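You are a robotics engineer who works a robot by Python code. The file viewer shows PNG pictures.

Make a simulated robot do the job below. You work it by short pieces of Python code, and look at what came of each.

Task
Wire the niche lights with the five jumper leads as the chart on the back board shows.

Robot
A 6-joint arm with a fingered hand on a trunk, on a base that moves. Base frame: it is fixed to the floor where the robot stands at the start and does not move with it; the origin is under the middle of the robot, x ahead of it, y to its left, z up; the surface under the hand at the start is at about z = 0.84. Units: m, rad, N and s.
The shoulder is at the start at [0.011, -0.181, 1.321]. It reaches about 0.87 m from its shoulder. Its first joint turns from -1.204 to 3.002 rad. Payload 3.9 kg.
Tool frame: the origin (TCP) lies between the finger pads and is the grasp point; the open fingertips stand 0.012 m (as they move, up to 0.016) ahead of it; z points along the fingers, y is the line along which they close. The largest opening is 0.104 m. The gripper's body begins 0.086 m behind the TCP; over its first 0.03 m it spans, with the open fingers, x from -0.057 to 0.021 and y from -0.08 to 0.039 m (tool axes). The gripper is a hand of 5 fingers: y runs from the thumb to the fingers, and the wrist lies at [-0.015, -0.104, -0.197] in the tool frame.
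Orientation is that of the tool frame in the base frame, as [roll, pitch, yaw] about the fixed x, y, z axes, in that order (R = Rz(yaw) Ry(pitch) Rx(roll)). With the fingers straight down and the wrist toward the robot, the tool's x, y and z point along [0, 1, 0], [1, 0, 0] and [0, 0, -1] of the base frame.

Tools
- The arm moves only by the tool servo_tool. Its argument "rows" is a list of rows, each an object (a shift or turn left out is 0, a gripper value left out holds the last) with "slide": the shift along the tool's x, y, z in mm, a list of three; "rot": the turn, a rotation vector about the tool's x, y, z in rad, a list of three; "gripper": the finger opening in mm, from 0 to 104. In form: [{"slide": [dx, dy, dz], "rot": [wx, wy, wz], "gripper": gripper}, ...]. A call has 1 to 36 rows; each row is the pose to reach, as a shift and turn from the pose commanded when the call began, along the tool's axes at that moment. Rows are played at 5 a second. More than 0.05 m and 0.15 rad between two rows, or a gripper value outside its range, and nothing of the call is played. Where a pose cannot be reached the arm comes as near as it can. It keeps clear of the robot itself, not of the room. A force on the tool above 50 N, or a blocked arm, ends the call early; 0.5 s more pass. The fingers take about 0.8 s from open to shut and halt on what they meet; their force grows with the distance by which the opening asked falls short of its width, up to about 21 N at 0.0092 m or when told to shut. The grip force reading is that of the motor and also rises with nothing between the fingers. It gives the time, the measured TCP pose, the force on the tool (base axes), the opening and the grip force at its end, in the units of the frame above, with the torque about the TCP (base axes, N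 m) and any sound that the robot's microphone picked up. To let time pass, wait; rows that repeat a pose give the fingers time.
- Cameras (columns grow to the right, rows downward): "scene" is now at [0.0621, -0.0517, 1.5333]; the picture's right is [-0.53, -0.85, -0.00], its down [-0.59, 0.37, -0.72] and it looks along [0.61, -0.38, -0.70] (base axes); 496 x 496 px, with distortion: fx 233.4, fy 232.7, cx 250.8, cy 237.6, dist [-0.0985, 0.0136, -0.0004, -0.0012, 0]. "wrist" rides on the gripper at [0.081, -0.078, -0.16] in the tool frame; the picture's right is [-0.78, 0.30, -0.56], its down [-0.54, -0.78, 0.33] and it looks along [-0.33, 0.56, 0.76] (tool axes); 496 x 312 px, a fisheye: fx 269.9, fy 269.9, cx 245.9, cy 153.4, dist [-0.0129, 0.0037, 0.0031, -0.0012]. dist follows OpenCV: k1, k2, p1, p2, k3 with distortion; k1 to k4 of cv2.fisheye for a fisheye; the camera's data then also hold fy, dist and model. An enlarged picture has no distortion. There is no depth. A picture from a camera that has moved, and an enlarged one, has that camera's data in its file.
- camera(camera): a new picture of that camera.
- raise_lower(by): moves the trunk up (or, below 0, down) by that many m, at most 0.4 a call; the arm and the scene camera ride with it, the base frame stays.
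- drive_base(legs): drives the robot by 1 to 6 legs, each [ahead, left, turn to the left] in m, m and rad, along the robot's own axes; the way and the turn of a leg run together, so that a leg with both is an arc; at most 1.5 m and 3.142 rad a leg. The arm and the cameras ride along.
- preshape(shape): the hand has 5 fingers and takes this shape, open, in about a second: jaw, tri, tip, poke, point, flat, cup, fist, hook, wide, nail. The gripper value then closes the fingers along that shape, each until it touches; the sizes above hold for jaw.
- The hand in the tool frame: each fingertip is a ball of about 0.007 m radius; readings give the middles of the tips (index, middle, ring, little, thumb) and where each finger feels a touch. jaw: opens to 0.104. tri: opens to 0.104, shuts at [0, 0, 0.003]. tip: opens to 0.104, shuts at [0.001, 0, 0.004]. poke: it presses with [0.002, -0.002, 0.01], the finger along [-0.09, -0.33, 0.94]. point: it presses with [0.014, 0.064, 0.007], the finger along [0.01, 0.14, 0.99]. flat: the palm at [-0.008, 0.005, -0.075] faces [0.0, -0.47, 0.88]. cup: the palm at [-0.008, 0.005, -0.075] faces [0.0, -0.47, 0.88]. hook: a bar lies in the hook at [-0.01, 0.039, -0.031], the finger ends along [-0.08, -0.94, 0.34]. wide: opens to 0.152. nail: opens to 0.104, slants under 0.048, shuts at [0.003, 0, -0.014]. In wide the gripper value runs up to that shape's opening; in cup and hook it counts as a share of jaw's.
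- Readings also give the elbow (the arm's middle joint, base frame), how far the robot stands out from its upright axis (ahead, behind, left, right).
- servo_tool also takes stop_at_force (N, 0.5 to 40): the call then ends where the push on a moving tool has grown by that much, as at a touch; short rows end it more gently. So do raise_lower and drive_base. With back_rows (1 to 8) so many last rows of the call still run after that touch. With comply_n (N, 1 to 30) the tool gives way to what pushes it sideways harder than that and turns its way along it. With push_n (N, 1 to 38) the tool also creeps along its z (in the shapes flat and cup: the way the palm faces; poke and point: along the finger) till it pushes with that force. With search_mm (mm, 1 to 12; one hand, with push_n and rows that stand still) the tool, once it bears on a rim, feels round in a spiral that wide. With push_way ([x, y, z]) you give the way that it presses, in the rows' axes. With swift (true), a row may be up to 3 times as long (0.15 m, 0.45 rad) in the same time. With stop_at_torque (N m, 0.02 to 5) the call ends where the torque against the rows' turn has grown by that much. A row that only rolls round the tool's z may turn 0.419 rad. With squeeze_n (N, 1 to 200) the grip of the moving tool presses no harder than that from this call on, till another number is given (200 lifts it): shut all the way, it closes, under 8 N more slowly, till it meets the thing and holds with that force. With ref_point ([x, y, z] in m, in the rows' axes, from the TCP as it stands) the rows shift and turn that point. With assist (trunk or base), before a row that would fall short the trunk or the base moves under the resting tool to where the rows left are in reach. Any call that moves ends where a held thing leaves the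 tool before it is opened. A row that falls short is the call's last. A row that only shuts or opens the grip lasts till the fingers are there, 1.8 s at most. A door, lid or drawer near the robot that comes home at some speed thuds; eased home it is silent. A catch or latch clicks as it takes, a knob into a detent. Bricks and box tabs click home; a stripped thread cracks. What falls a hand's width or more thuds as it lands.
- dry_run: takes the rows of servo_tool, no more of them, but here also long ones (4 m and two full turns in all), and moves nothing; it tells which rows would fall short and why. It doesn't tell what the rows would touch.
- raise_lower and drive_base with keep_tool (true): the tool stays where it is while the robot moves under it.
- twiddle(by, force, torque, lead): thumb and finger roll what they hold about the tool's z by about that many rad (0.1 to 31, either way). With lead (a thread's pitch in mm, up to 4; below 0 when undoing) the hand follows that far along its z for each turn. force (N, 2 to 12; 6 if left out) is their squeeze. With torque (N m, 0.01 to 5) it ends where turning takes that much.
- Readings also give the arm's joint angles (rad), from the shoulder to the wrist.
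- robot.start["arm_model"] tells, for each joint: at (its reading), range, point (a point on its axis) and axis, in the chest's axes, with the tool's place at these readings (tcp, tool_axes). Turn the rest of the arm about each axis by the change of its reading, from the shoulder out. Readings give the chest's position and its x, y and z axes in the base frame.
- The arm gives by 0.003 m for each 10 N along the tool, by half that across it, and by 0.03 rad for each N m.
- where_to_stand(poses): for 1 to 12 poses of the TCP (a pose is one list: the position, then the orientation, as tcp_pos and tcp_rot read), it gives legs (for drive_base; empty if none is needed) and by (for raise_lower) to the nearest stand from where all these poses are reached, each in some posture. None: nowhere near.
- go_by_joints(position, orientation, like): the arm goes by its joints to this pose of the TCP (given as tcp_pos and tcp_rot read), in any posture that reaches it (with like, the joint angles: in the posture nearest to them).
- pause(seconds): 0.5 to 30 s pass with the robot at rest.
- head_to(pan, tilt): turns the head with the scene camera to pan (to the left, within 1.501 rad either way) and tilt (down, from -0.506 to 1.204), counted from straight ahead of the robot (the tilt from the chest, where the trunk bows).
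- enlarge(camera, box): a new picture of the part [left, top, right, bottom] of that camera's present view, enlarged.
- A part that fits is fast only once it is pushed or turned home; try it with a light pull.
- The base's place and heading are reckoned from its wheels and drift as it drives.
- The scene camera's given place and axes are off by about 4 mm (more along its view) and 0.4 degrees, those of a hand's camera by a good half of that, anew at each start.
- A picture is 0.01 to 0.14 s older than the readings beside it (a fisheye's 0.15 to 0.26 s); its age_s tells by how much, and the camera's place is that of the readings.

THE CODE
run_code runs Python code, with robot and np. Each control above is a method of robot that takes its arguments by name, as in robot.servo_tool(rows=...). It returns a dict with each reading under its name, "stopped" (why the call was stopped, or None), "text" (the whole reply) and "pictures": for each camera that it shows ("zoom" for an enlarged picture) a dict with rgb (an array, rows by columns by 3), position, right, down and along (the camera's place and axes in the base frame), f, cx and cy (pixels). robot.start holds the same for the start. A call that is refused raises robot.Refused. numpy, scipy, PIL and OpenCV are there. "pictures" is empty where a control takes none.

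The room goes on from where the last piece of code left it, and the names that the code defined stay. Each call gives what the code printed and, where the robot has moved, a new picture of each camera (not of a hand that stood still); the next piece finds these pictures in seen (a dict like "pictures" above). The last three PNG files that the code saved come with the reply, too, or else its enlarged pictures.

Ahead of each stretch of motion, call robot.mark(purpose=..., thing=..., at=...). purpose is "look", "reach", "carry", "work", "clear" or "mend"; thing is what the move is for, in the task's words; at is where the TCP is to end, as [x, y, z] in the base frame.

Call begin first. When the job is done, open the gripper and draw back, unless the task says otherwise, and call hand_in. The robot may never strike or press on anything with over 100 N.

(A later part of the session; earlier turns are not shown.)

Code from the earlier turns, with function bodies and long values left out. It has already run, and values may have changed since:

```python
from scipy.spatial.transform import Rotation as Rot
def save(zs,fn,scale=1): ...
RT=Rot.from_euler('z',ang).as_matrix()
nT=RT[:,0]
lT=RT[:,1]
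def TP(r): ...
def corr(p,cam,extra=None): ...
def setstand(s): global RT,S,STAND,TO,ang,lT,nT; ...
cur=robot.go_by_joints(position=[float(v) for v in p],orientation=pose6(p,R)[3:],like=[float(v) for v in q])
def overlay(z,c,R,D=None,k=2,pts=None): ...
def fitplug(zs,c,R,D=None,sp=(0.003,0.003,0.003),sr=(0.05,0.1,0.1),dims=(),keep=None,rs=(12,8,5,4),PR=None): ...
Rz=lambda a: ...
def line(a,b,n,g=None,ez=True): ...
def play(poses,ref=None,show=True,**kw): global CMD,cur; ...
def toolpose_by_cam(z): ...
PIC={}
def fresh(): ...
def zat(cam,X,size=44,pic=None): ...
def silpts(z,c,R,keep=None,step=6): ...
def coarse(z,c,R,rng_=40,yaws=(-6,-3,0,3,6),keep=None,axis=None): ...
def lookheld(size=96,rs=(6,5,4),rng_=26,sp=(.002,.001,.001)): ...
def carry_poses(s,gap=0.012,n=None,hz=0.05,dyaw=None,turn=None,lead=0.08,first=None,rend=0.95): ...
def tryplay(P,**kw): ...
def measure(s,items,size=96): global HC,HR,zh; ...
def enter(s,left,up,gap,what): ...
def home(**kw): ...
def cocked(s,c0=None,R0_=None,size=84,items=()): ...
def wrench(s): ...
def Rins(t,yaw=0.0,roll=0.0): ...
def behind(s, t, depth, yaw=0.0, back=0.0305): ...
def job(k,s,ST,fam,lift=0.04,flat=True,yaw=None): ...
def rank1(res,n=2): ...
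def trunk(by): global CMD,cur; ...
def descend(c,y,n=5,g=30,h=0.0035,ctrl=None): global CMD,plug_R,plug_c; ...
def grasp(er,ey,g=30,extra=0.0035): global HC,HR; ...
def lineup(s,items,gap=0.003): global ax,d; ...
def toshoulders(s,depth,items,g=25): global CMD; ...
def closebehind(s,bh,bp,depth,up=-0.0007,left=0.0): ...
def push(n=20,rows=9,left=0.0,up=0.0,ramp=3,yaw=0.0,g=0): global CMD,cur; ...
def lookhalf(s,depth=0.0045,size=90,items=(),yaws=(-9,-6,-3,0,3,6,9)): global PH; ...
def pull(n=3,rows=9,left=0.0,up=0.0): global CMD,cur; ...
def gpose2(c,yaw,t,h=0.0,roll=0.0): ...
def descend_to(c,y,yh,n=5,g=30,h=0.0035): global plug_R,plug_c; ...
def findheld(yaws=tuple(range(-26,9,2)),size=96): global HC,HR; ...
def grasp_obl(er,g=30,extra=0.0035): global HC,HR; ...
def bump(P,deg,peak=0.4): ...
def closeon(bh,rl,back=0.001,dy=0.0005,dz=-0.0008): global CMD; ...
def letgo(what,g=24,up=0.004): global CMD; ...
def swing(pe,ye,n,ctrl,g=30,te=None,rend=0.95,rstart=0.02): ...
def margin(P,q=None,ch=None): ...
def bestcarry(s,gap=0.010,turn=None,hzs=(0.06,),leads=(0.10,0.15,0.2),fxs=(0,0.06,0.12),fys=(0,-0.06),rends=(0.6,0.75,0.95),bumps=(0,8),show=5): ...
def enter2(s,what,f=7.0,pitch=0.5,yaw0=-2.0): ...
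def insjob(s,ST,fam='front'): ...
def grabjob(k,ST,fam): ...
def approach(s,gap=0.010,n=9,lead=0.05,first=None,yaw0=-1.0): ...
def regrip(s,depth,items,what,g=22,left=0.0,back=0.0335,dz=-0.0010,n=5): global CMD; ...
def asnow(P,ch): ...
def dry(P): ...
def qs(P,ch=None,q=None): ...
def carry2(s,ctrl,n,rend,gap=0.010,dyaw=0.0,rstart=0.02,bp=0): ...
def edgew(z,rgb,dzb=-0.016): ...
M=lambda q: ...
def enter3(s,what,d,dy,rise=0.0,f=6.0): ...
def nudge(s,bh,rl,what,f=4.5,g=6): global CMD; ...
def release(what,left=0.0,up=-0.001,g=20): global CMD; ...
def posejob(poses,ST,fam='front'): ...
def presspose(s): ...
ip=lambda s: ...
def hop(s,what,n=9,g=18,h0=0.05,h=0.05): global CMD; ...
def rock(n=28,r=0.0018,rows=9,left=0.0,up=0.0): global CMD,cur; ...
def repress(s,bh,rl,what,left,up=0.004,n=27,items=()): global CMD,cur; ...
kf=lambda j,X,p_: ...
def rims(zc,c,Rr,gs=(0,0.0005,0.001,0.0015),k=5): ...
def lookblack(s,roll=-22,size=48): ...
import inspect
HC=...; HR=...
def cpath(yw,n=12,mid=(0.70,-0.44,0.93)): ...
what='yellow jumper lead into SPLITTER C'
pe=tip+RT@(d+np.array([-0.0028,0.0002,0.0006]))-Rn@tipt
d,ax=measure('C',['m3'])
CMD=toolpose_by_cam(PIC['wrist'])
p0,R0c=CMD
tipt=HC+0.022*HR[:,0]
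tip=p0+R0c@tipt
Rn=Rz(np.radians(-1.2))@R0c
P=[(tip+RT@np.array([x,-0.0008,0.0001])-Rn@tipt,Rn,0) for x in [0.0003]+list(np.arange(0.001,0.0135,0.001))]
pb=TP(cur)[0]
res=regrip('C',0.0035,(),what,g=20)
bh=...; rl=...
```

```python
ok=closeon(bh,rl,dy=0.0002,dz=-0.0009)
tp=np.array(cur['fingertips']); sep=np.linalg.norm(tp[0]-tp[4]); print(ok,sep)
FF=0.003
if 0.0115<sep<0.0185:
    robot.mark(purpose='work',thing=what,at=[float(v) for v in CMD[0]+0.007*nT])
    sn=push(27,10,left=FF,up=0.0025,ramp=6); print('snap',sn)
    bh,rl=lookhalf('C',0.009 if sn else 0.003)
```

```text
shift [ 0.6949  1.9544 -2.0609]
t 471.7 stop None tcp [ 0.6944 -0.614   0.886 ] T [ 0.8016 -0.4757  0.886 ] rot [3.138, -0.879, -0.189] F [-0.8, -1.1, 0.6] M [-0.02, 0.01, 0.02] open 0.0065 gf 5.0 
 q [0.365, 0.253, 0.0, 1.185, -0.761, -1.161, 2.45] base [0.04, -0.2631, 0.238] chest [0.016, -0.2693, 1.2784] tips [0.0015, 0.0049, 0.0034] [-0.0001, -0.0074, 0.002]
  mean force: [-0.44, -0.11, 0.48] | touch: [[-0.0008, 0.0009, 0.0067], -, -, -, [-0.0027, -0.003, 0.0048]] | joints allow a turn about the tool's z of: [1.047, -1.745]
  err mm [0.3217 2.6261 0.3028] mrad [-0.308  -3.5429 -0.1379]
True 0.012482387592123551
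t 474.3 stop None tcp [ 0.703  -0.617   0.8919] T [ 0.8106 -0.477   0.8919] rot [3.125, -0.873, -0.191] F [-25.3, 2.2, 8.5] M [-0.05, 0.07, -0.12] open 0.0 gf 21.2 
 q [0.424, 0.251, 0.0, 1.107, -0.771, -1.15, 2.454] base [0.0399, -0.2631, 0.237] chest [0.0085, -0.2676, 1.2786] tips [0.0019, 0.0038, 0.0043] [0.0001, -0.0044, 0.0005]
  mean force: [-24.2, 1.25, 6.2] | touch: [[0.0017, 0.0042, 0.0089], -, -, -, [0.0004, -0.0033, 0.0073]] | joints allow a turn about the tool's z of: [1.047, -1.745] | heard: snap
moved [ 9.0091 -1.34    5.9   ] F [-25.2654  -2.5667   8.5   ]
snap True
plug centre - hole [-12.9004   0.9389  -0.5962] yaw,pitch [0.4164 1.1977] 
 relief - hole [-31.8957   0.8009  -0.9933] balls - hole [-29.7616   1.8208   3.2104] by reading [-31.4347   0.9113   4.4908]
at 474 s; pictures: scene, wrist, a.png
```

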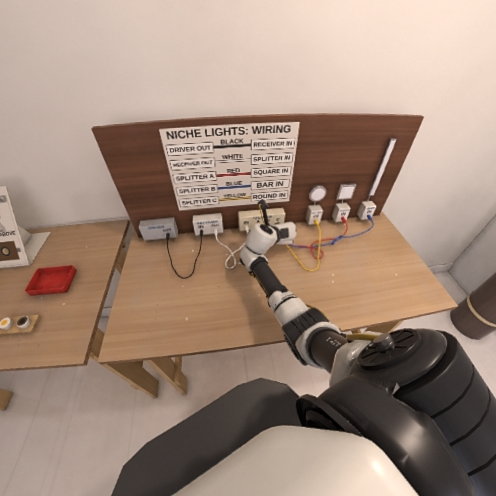

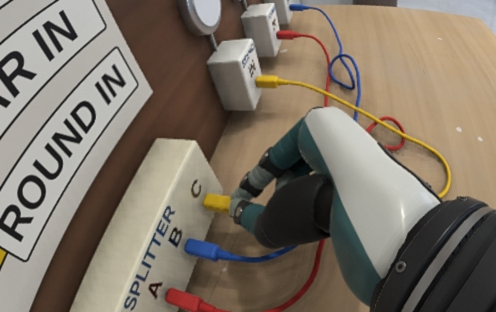

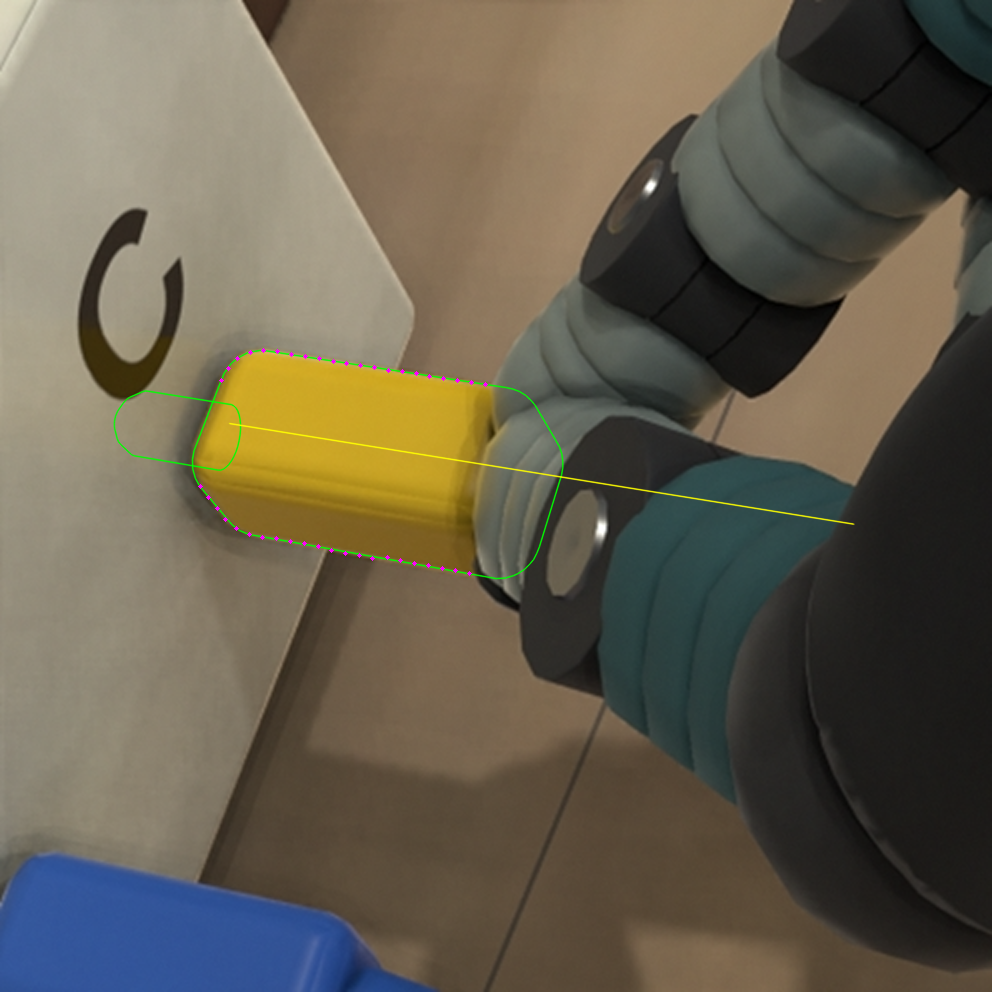

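```python
release(what,left=-1.0*FF,up=0.0,g=20)
bh,rl=lookhalf('C',0.009)
zz=[zat('wrist',S[s]-0.008*nT,48) for s in ('C','B','A','round')]; save(zz,'b.png',0.75)
```

```text
t 475.2 stop None tcp [ 0.7012 -0.6184  0.8906] T [ 0.8091 -0.4787  0.8906] rot [3.136, -0.878, -0.19] F [-6.7, 1.0, 3.1] M [-0.02, -0.01, -0.08] open 0.0 gf 21.4 
 q [0.396, 0.257, 0.0, 1.147, -0.761, -1.154, 2.45] base [0.0403, -0.2631, 0.238] chest [0.0145, -0.267, 1.2789] tips [0.0021, 0.0029, 0.0037] [0.0012, -0.0044, 0.0016]
  touch: [[0.0034, 0.0041, 0.0086], -, -, -, [0.0011, -0.0039, 0.0065]] | joints allow a turn about the tool's z of: [1.047, -1.745]
moved [-1.5067 -1.7117 -1.3   ] F [-6.7688 -0.2697  3.1   ]
t 477.6 stop None tcp [ 0.6986 -0.6159  0.8922] T [ 0.8061 -0.4768  0.8922] rot [3.138, -0.879, -0.184] F [0.0, -0.4, 0.4] M [-0.01, -0.01, 0.04] open 0.0201 gf 0.0 
 q [0.38, 0.257, 0.0, 1.178, -0.754, -1.161, 2.436] base [0.04, -0.2631, 0.238] chest [0.0158, -0.2682, 1.2785] tips [0.0, 0.017, 0.0034] [-0.0002, -0.0182, 0.0023]
  joints allow a turn about the tool's z of: [1.047, -1.745]
  err mm [2.0847 0.1091 0.832 ] mrad [ 0.9539 -1.9791  8.3403]
plug centre - hole [-13.3627  -0.6141  -0.342 ] yaw,pitch [-0.0561  2.3332] 
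 relief - hole [-32.3469  -0.5955  -1.1155] balls - hole [-33.8551   1.2187   3.1482] by reading [-36.3184   1.5153   3.6731]
at 478 s; pictures: scene, wrist, a.png, b.png
```

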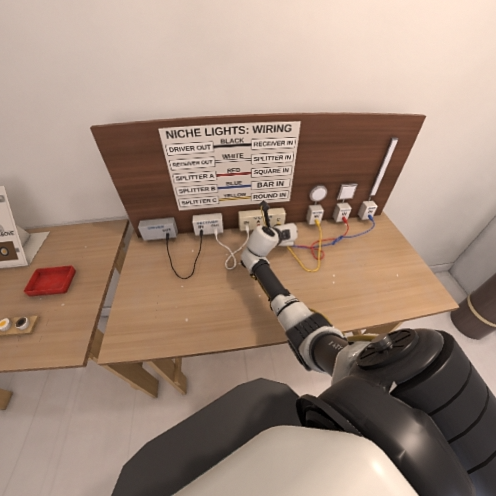

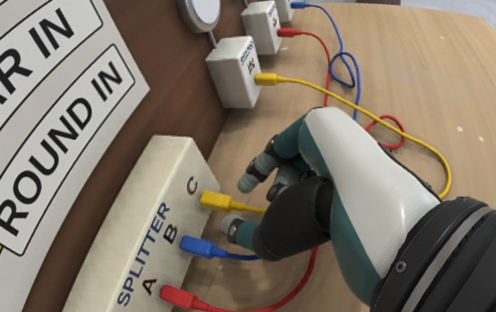

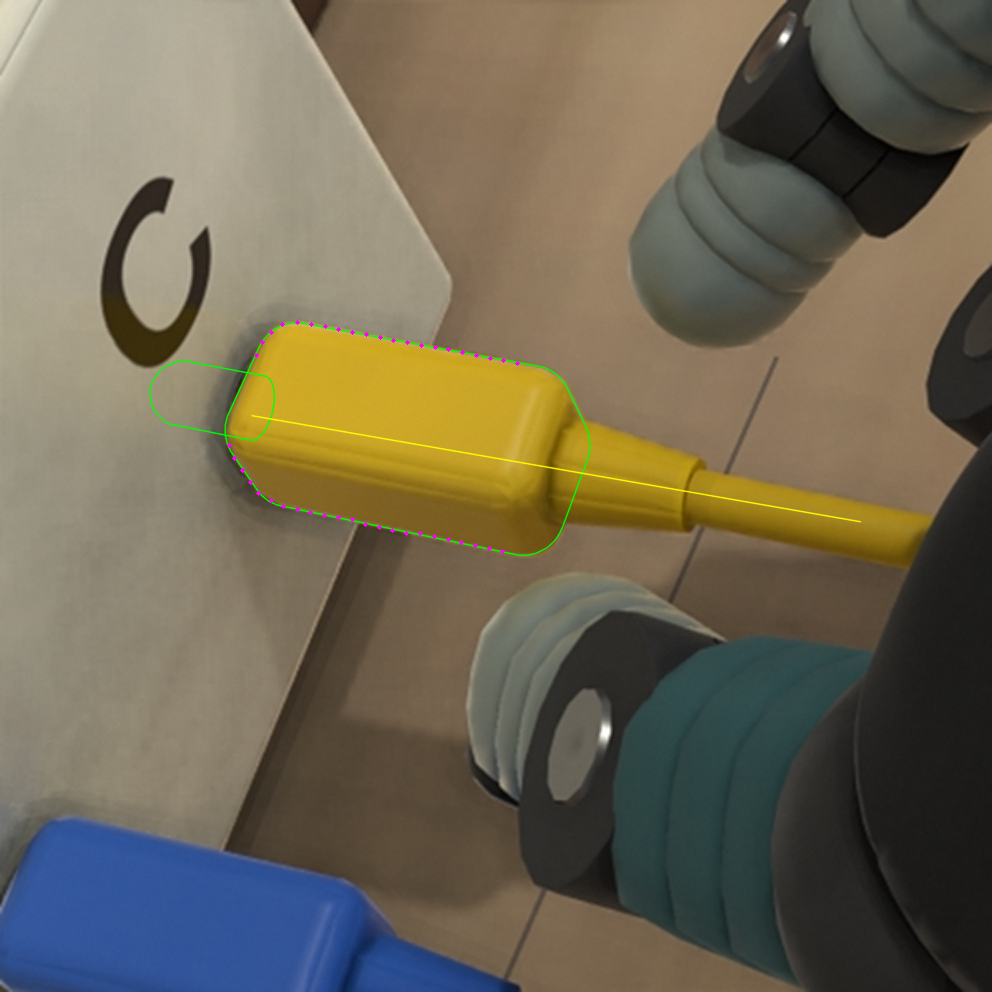

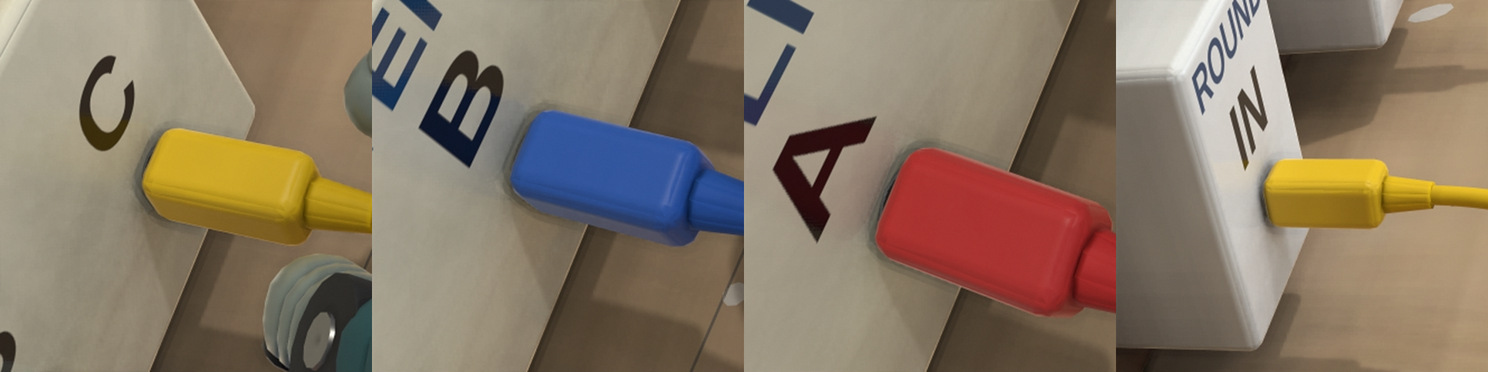

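```python
z0,z1=repress('C',bh,rl,what,left=0.003,up=0.0012,n=24)
```

```text
shift [ 1.     -1.3142 -5.2637]
t 479.4 stop None tcp [ 0.6987 -0.618   0.8861] T [ 0.8065 -0.4788  0.8861] rot [3.135, -0.879, -0.184] F [-2.0, 0.4, 0.9] M [0.04, -0.05, -0.03] open 0.0048 gf 11.7 
 q [0.382, 0.258, 0.0, 1.157, -0.757, -1.147, 2.45] base [0.04, -0.2631, 0.238] chest [0.0154, -0.2679, 1.2785] tips [0.0043, 0.0055, 0.0019] [0.0009, -0.0079, 0.0017]
  touch: [[0.0014, 0.0023, 0.005], -, -, -, [0.0001, -0.0029, 0.0048]] | joints allow a turn about the tool's z of: [1.047, -1.745]
  err mm [-0.4589  0.1698  1.0981] mrad [-3.2931 -3.6595 -2.1135]
t 481.6 stop None tcp [ 0.7034 -0.6179  0.8881] T [ 0.8111 -0.4778  0.8881] rot [3.134, -0.868, -0.189] F [-24.9, 5.5, 4.1] M [0.01, 0.03, -0.06] open 0.0012 gf 5.1 
 q [0.421, 0.255, 0.0, 1.1, -0.763, -1.14, 2.452] base [0.0399, -0.2631, 0.238] chest [0.0088, -0.2675, 1.279] tips [0.0021, 0.0056, 0.0026] [-0.0023, -0.0083, 0.0032]
  touch: [[0.0027, 0.0042, 0.0051], -, -, -, [-0.003, -0.0035, 0.0056]] | joints allow a turn about the tool's z of: [1.047, -1.745]
moved [4.5985 0.9765 2.    ] F [-25.4892   0.75     4.1   ]
plug centre - hole [-12.5982   0.3129  -0.7102] yaw,pitch [0.9755 3.8311] 
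 relief - hole [-31.553   -0.0099  -1.9797] balls - hole [-28.7392   0.7463   0.1111] by reading [-31.2022   1.175   -0.4877]
at 482 s; pictures: scene, wrist, a.png, b.png
```

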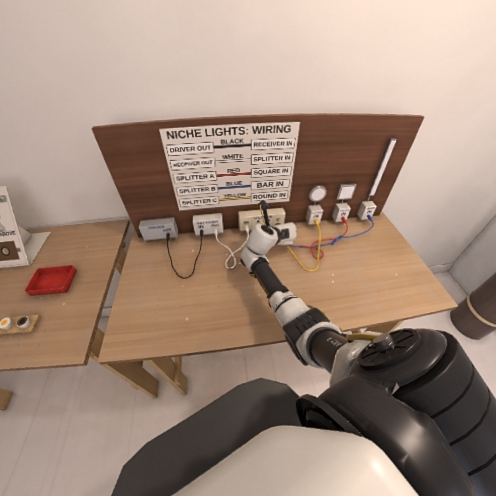

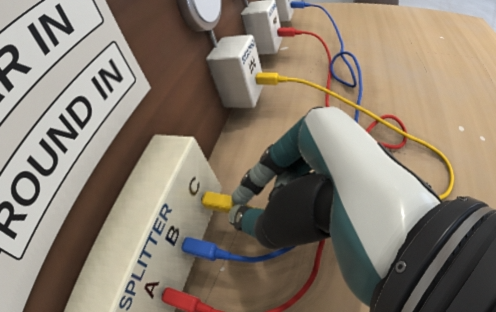

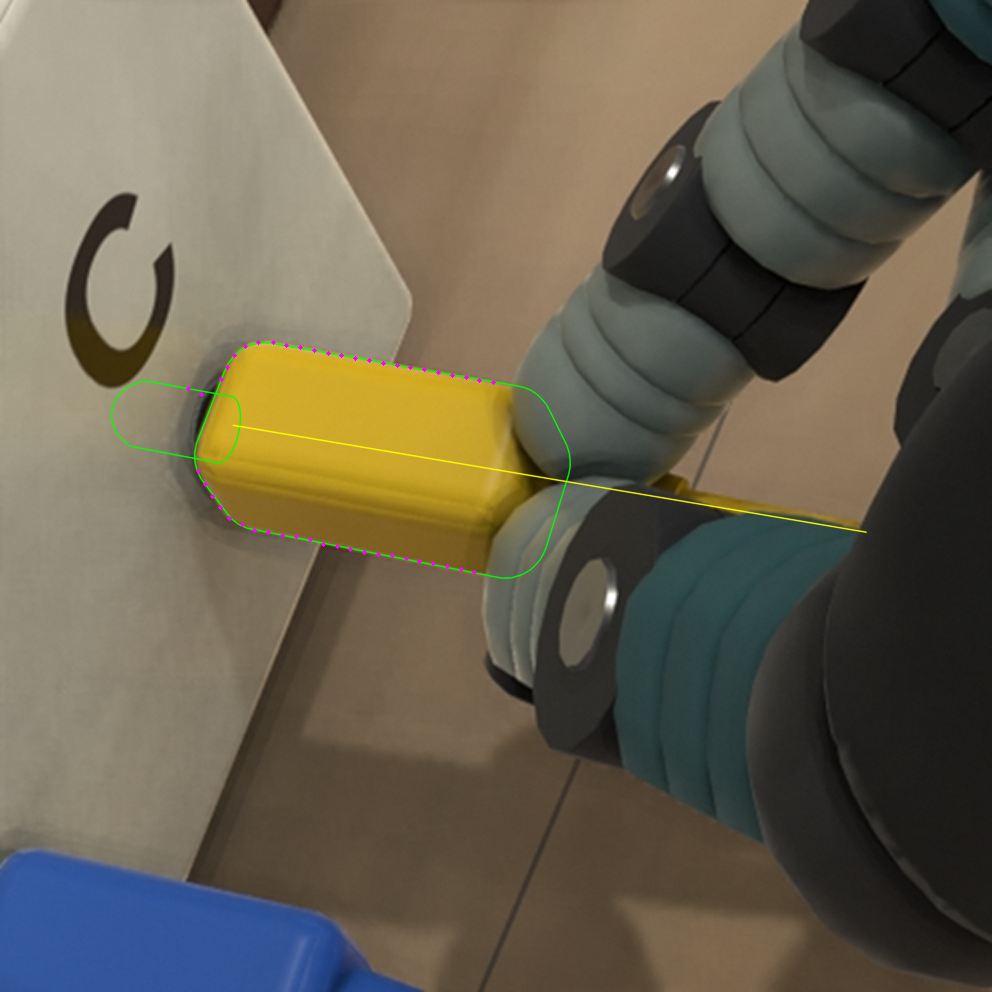

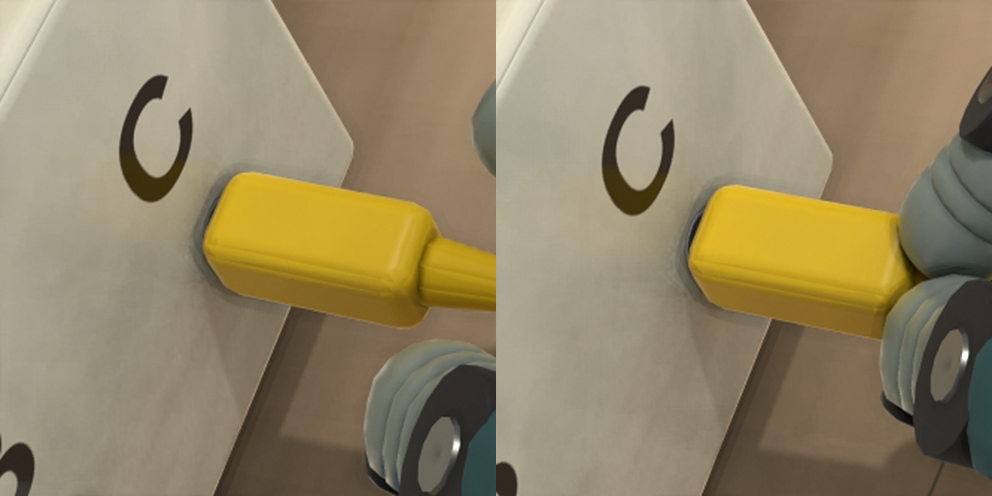

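```python
sn=push(28,7,left=0.0003,up=0.0025,ramp=5); print(sn)
bh,rl=lookhalf('C',0.009); z2=zat('wrist',S['C']-0.006*nT,44); save([z1,z2],'b.png')
```

```text
t 483.2 stop None tcp [ 0.7032 -0.6183  0.8903] T [ 0.811  -0.4783  0.8903] rot [3.132, -0.866, -0.191] F [-25.2, 4.5, 5.4] M [0.07, 0.08, -0.1] open 0.0012 gf 4.9 
 q [0.426, 0.255, 0.0, 1.098, -0.763, -1.143, 2.447] base [0.0399, -0.2631, 0.237] chest [0.0085, -0.2673, 1.2772] tips [0.0021, 0.0056, 0.0026] [-0.0023, -0.0083, 0.0032]
  mean force: [-27.52, 4.95, 4.51] | touch: [[0.0035, 0.004, 0.0068], -, -, -, [-0.0029, -0.0034, 0.0049]] | joints allow a turn about the tool's z of: [1.047, -1.745]
moved [-0.1217 -0.4303  2.2   ] F [-25.597   -0.2885   5.4   ]
False
plug centre - hole [-12.8095   0.1979  -0.519 ] yaw,pitch [1.5238 2.878 ] 
 relief - hole [-31.7789  -0.3067  -1.473 ] balls - hole [-28.7119   1.0197   1.5082] by reading [-31.3232   0.7346   1.7062]
at 483 s; pictures: scene, wrist, a.png, b.png
```

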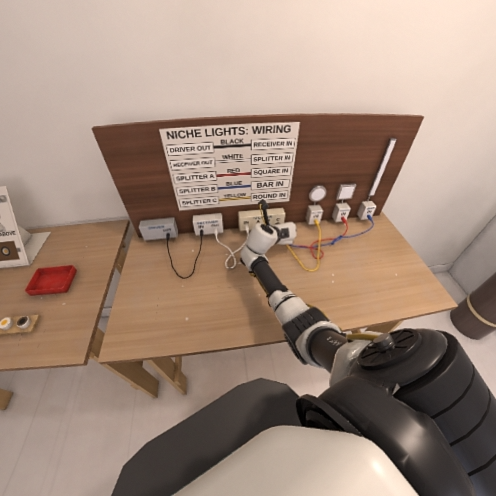

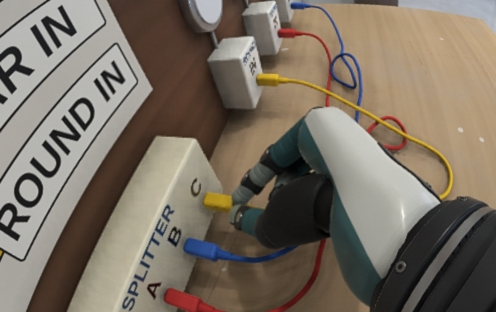

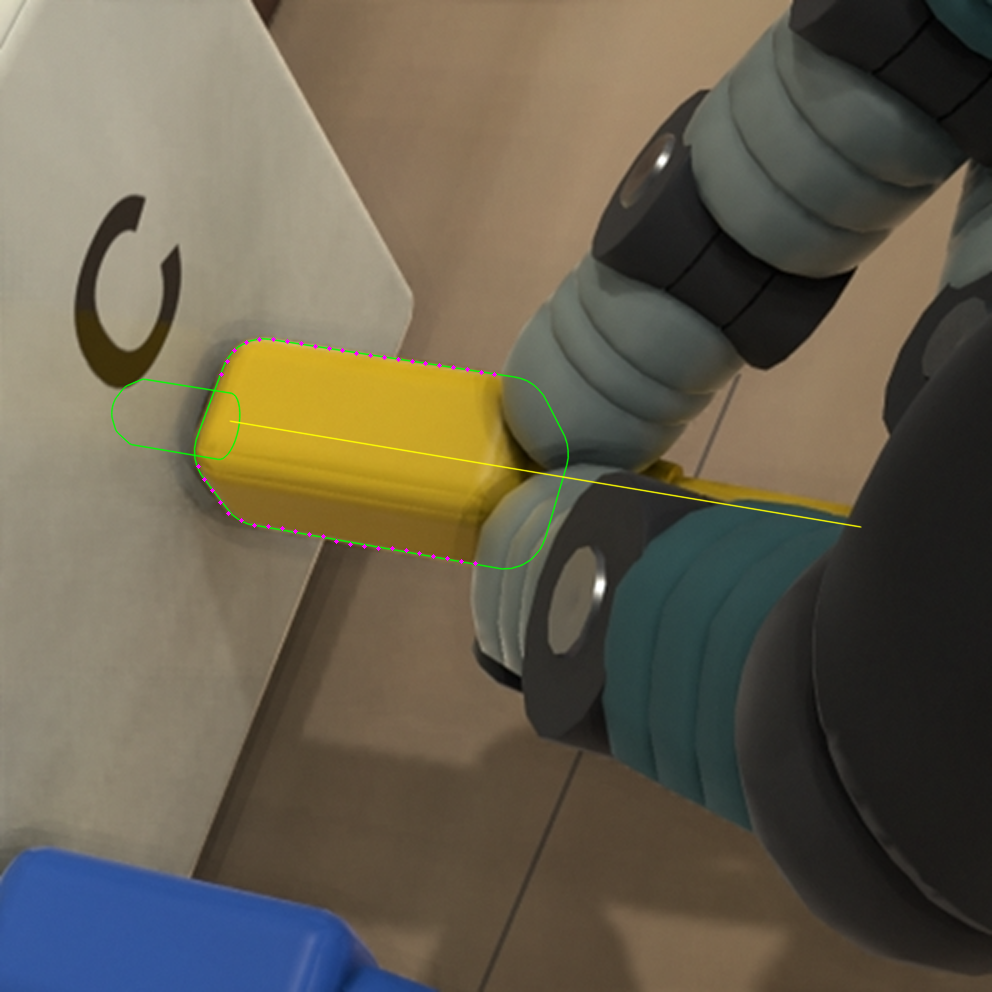

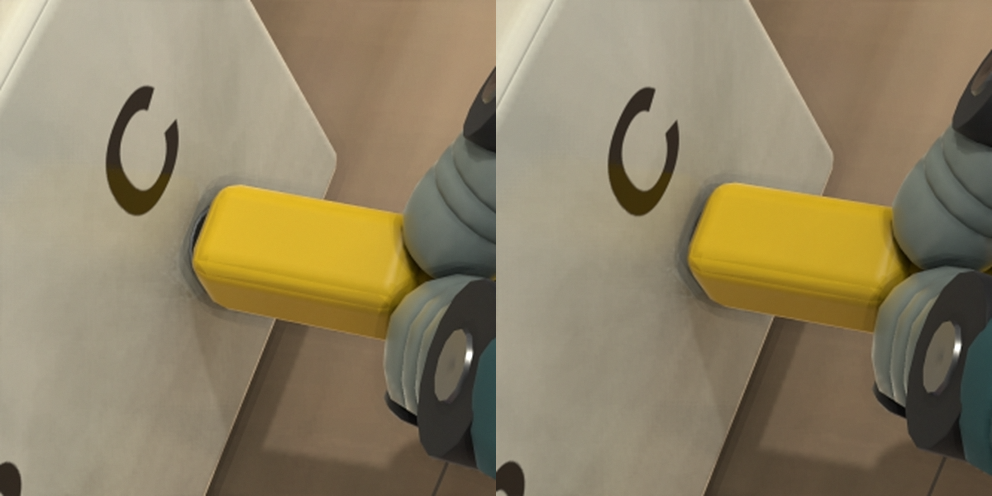

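```python
sn=push(28,6,left=0.0007,up=0.0020,ramp=4); print(sn)
bh,rl=lookhalf('C',0.009); z3=zat('wrist',S['C']-0.006*nT,44); save([z2,z3],'b.png')
```

```text
t 484.8 stop None tcp [ 0.7045 -0.6173  0.8911] T [ 0.8121 -0.477   0.8911] rot [3.134, -0.864, -0.193] F [-27.2, 4.9, 3.7] M [0.03, 0.07, -0.12] open 0.0012 gf 4.8 
 q [0.428, 0.255, 0.0, 1.101, -0.759, -1.148, 2.442] base [0.0399, -0.2631, 0.238] chest [0.0087, -0.2674, 1.2772] tips [0.0021, 0.0056, 0.0026] [-0.0023, -0.0083, 0.0032]
  mean force: [-27.44, 4.78, 4.0] | touch: [[0.0033, 0.0041, 0.0058], -, -, -, [-0.0029, -0.0029, 0.0051]] | joints allow a turn about the tool's z of: [1.047, -1.745]
moved [1.0902 1.2253 0.8   ] F [-27.6365  -0.2693   3.7   ]
False
plug centre - hole [-12.3416   0.4159  -0.2842] yaw,pitch [1.0175 1.2192] 
 relief - hole [-31.3343   0.0785  -0.6885] balls - hole [-28.2008   1.7277   2.7497] by reading [-30.2363   1.9614   2.5036]
at 485 s; pictures: scene, wrist, a.png, b.png
```

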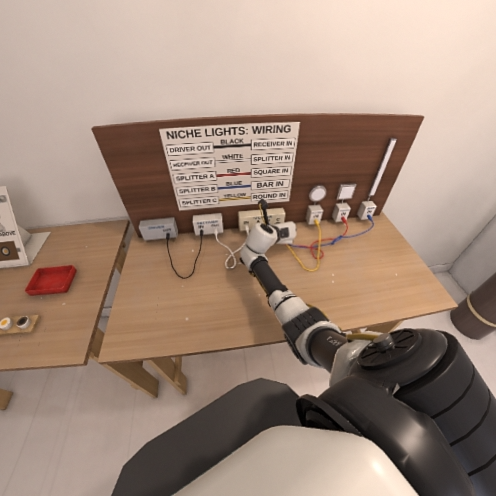

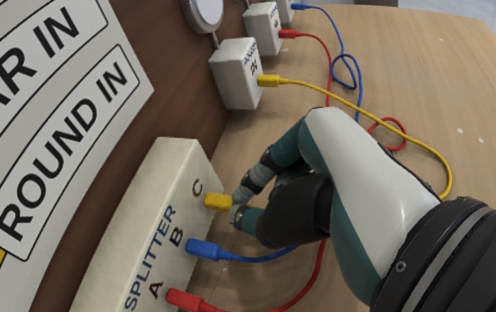

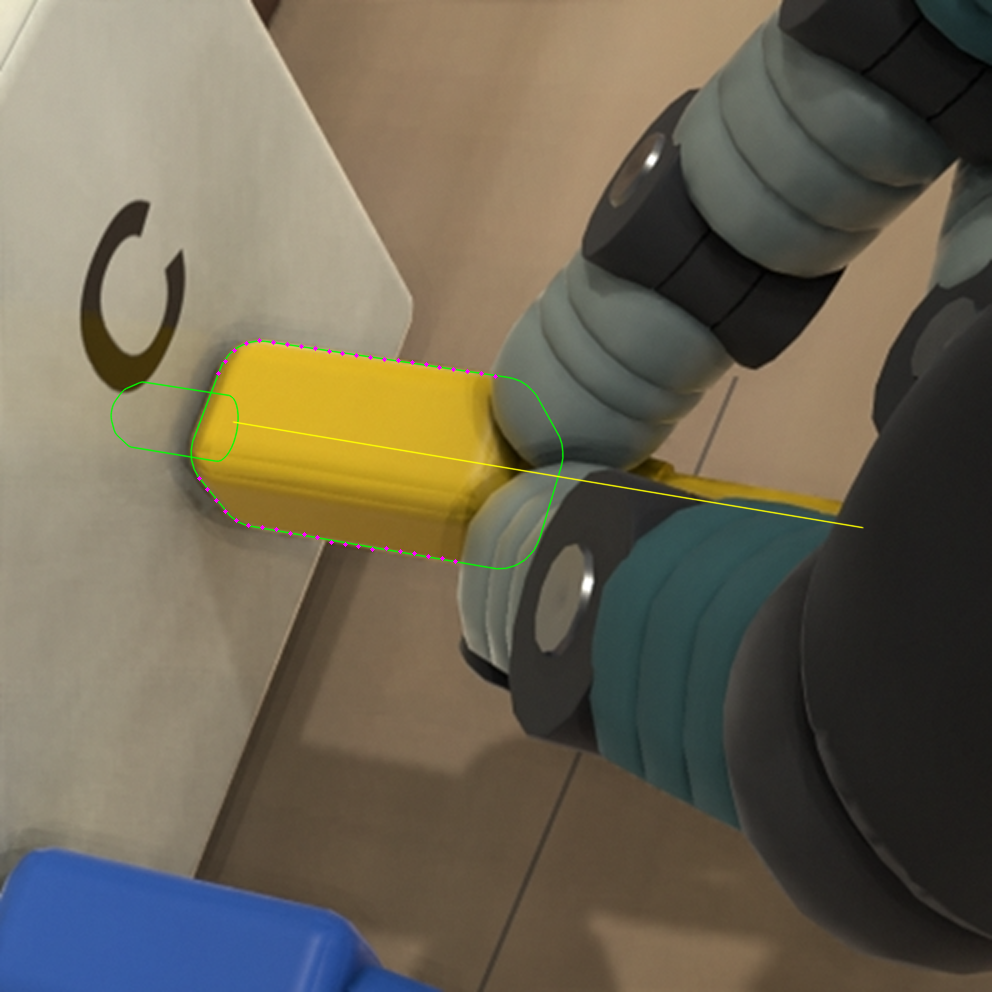

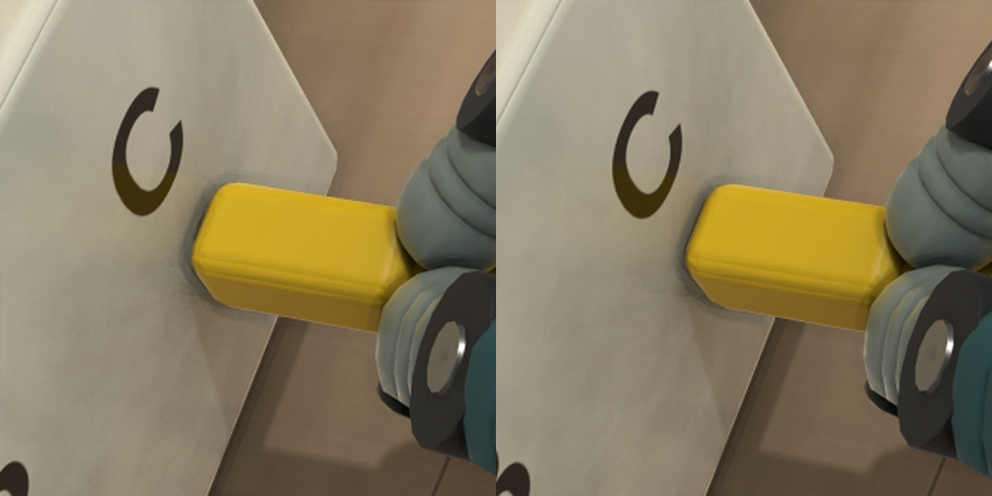

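```python
release(what,left=-0.0015,up=0.0012,g=20)
bh,rl=lookhalf('C',0.009); z4=zat('wrist',S['C']-0.006*nT,44); save([z0,z4],'b.png')
```

```text
t 485.9 stop None tcp [ 0.7028 -0.616   0.8924] T [ 0.8102 -0.4761  0.8924] rot [3.138, -0.873, -0.187] F [-4.2, 0.8, 1.0] M [0.0, 0.03, -0.03] open 0.0 gf 4.9 
 q [0.4, 0.257, 0.0, 1.152, -0.754, -1.155, 2.436] base [0.0402, -0.2632, 0.238] chest [0.0152, -0.2693, 1.2789] tips [0.0013, 0.0059, 0.0023] [-0.0017, -0.0077, 0.0028]
  touch: [[0.0008, 0.0044, 0.0065], -, -, -, [-0.0021, -0.0019, 0.0062]] | joints allow a turn about the tool's z of: [1.047, -1.745]
moved [-1.913   0.9594  1.3   ] F [-4.2755  0.001   1.    ]
t 488.4 stop None tcp [ 0.7009 -0.6165  0.895 ] T [ 0.8084 -0.4769  0.895 ] rot [3.14, -0.872, -0.187] F [0.6, -0.3, -0.1] M [0.04, 0.0, 0.01] open 0.0209 gf 0.0 
 q [0.391, 0.257, 0.0, 1.176, -0.749, -1.169, 2.424] base [0.04, -0.2631, 0.238] chest [0.0164, -0.2689, 1.2786] tips [0.0001, 0.017, 0.0034] [0.0, -0.018, 0.0029]
  joints allow a turn about the tool's z of: [1.047, -1.745]
  err mm [ 3.5098 -0.7156  3.6287] mrad [ 0.6546 -0.2489 -1.5084]
plug centre - hole [-12.2989  -1.3449   0.9249] yaw,pitch [0.7568 0.6885] 
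 relief - hole [-31.2959  -1.5958   0.6966] balls - hole [-32.323    1.7081   7.9216] by reading [-33.6331   1.2548   6.3809]
at 488 s; pictures: scene, wrist, a.png, b.png
```

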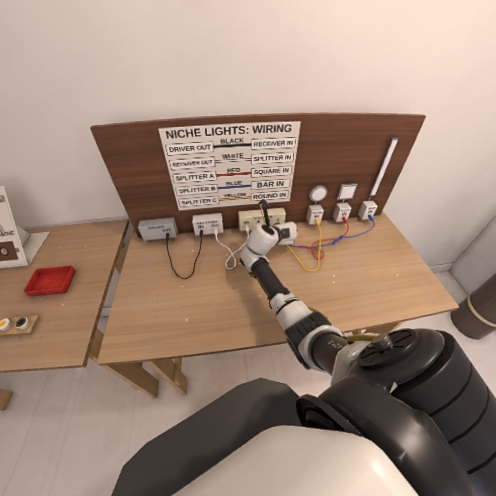

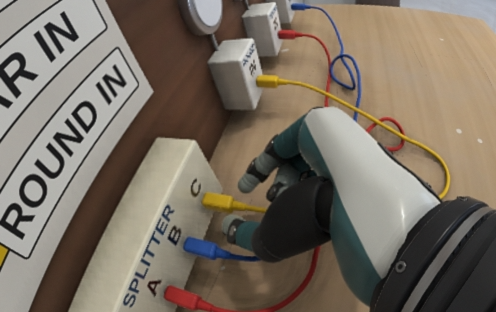

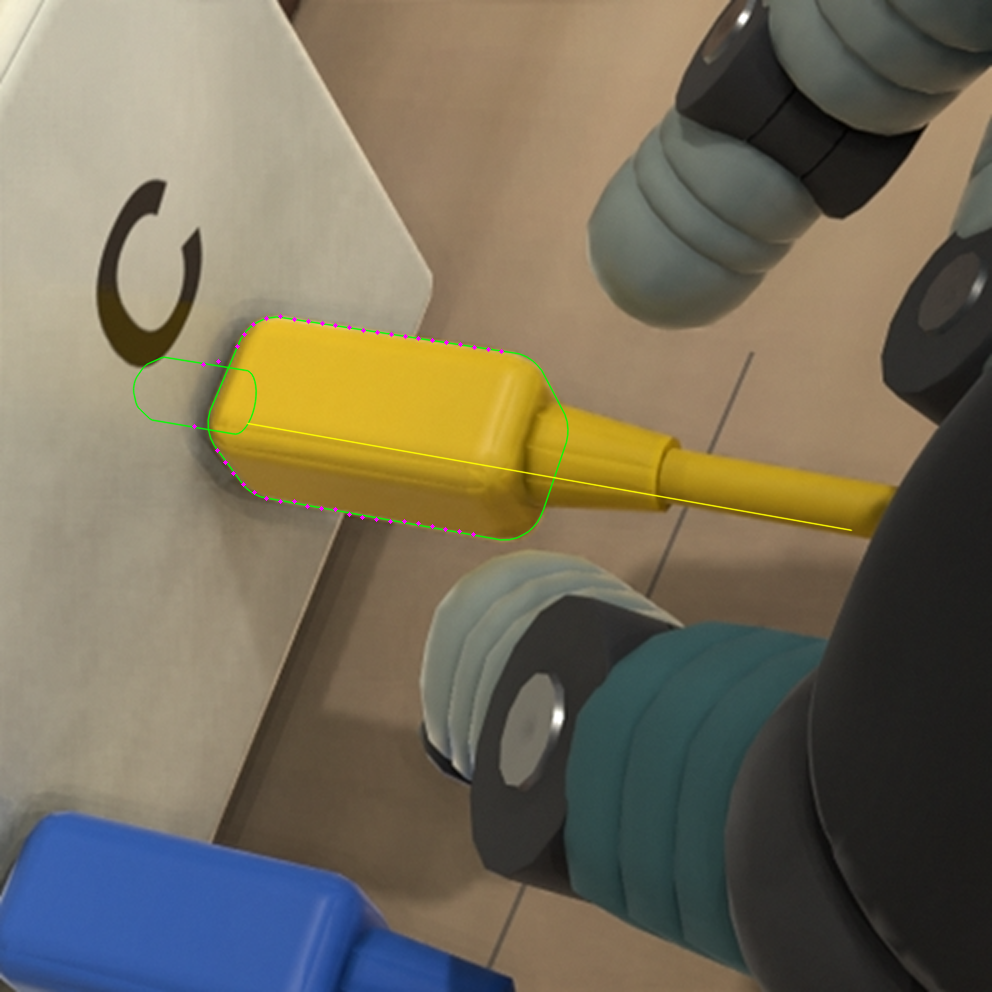

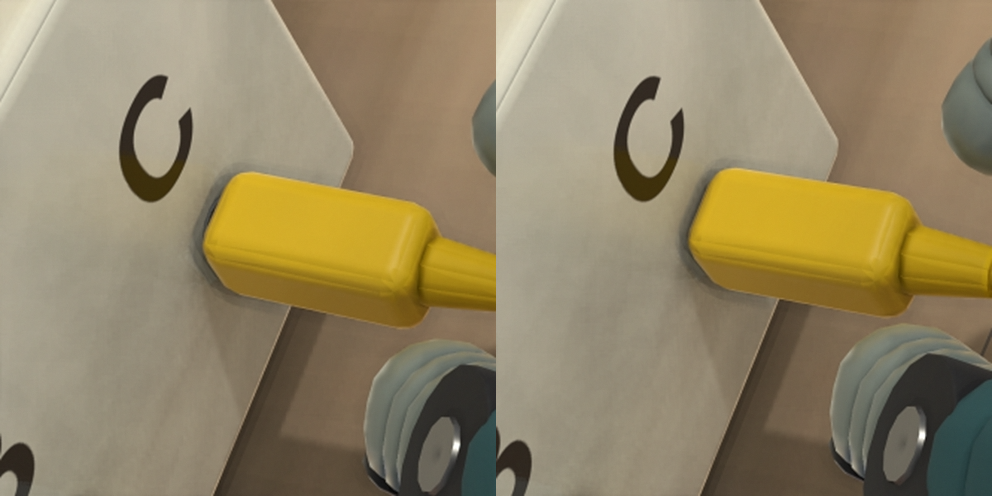

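```python
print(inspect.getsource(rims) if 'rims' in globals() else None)
def depthof(s,cam='wrist',size=70):
    z=zat(cam,S[s]-0.014*nT,size); zc=corr(z,cam)
    kf=lambda j,X,p_:(j==1 and X[0]<0.0135) or (j==0 and X[0]>-0.0125)
    kf=lambda j,X,p_:(j==0)
    c,Rr=coarse(zc,S[s]-0.013*nT,RT,40,(-3,0,3),kf)
    c,Rr,_,pts=fitplug(zc,c,Rr,sp=(.002,.002,.0004),sr=(0.2,0.04,.06),rs=(6,5,4),keep=kf)
    ax=RT.T@Rr[:,0]; print(s,'centre-hole',(RT.T@(c-S[s])*1000).round(2),'yaw,pitch',np.degrees([np.arctan2(ax[1],ax[0]),np.arcsin(ax[2])]).round(1))
    return overlay(zc,c,Rr,pts=pts[0]),z
fresh(); o=[depthof(s) for s in ('C','B','A','round')]
save([a for a,_ in o],'a.png',0.4); save([zat('wrist',S[s]-0.003*nT,30) for s in ('C','B','A')],'b.png')
```

```text
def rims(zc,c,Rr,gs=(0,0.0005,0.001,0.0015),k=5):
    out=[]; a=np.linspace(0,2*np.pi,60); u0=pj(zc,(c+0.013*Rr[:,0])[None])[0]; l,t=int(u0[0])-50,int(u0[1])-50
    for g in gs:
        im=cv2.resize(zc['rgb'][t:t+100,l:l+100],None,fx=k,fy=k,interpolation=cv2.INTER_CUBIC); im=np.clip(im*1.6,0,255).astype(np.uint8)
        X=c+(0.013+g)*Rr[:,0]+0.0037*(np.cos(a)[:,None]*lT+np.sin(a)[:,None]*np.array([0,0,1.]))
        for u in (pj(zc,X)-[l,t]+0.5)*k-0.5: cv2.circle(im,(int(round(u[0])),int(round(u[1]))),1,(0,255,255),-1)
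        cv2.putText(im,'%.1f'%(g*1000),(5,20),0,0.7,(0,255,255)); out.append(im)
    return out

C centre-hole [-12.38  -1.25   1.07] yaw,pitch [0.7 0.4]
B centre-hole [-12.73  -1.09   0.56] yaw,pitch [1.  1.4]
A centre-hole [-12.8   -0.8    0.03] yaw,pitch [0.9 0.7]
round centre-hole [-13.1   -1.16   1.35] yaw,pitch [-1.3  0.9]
at 488 s; pictures: a.png, b.png
```

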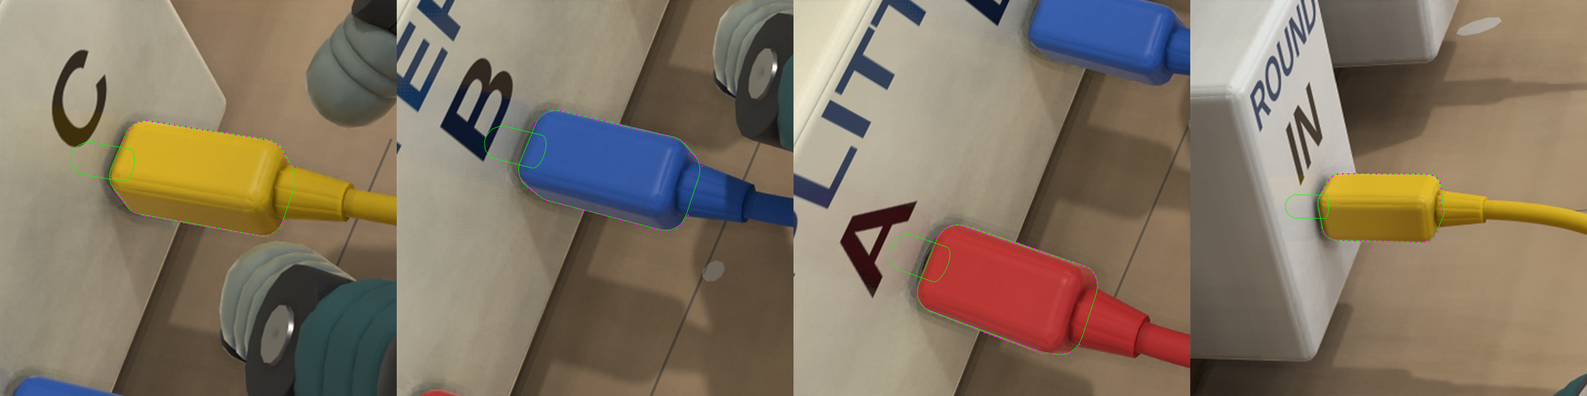

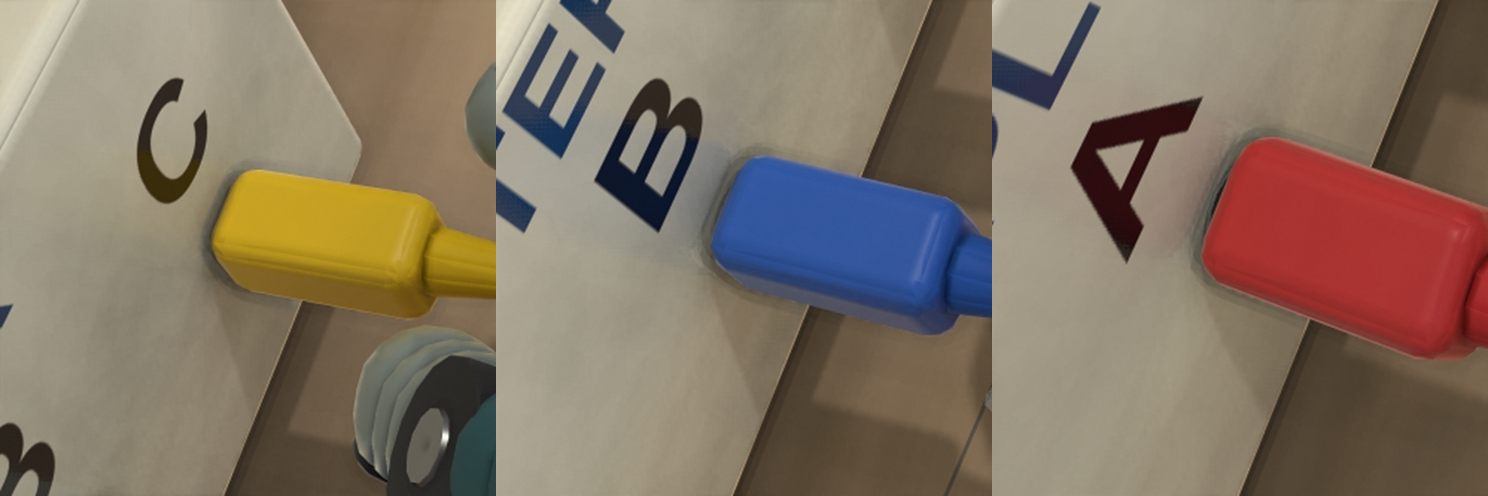

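```python
def gapview(s,size=60):
    z=zat('wrist',S[s]-0.012*nT,size); zc=corr(z,'wrist'); kf=lambda j,X,p_:(j==0)
    c,Rr=coarse(zc,S[s]-0.013*nT,RT,40,(-3,0,3),kf)
    c,Rr,_,pts=fitplug(zc,c,Rr,sp=(.002,.002,.002),sr=(0.2,0.04,.06),rs=(6,5,4),keep=kf)
    print(s,(RT.T@(c-S[s])*1000).round(2),np.degrees(Rot.from_matrix(RT.T@Rr).as_euler('xyz')).round(1))
    return np.hstack(rims(zc,c,Rr,k=4))
save(np.vstack([gapview(s) for s in ('A','B','C')]),'a.png')
```

```text
A [-12.99  -0.78   0.39] [-2.3 -0.6  0.9]
B [-12.67  -1.12   0.44] [-1.1 -1.2  0.9]
C [-12.42  -1.22   1.18] [-1.3 -0.3  0.7]
at 488 s; pictures: a.png
```

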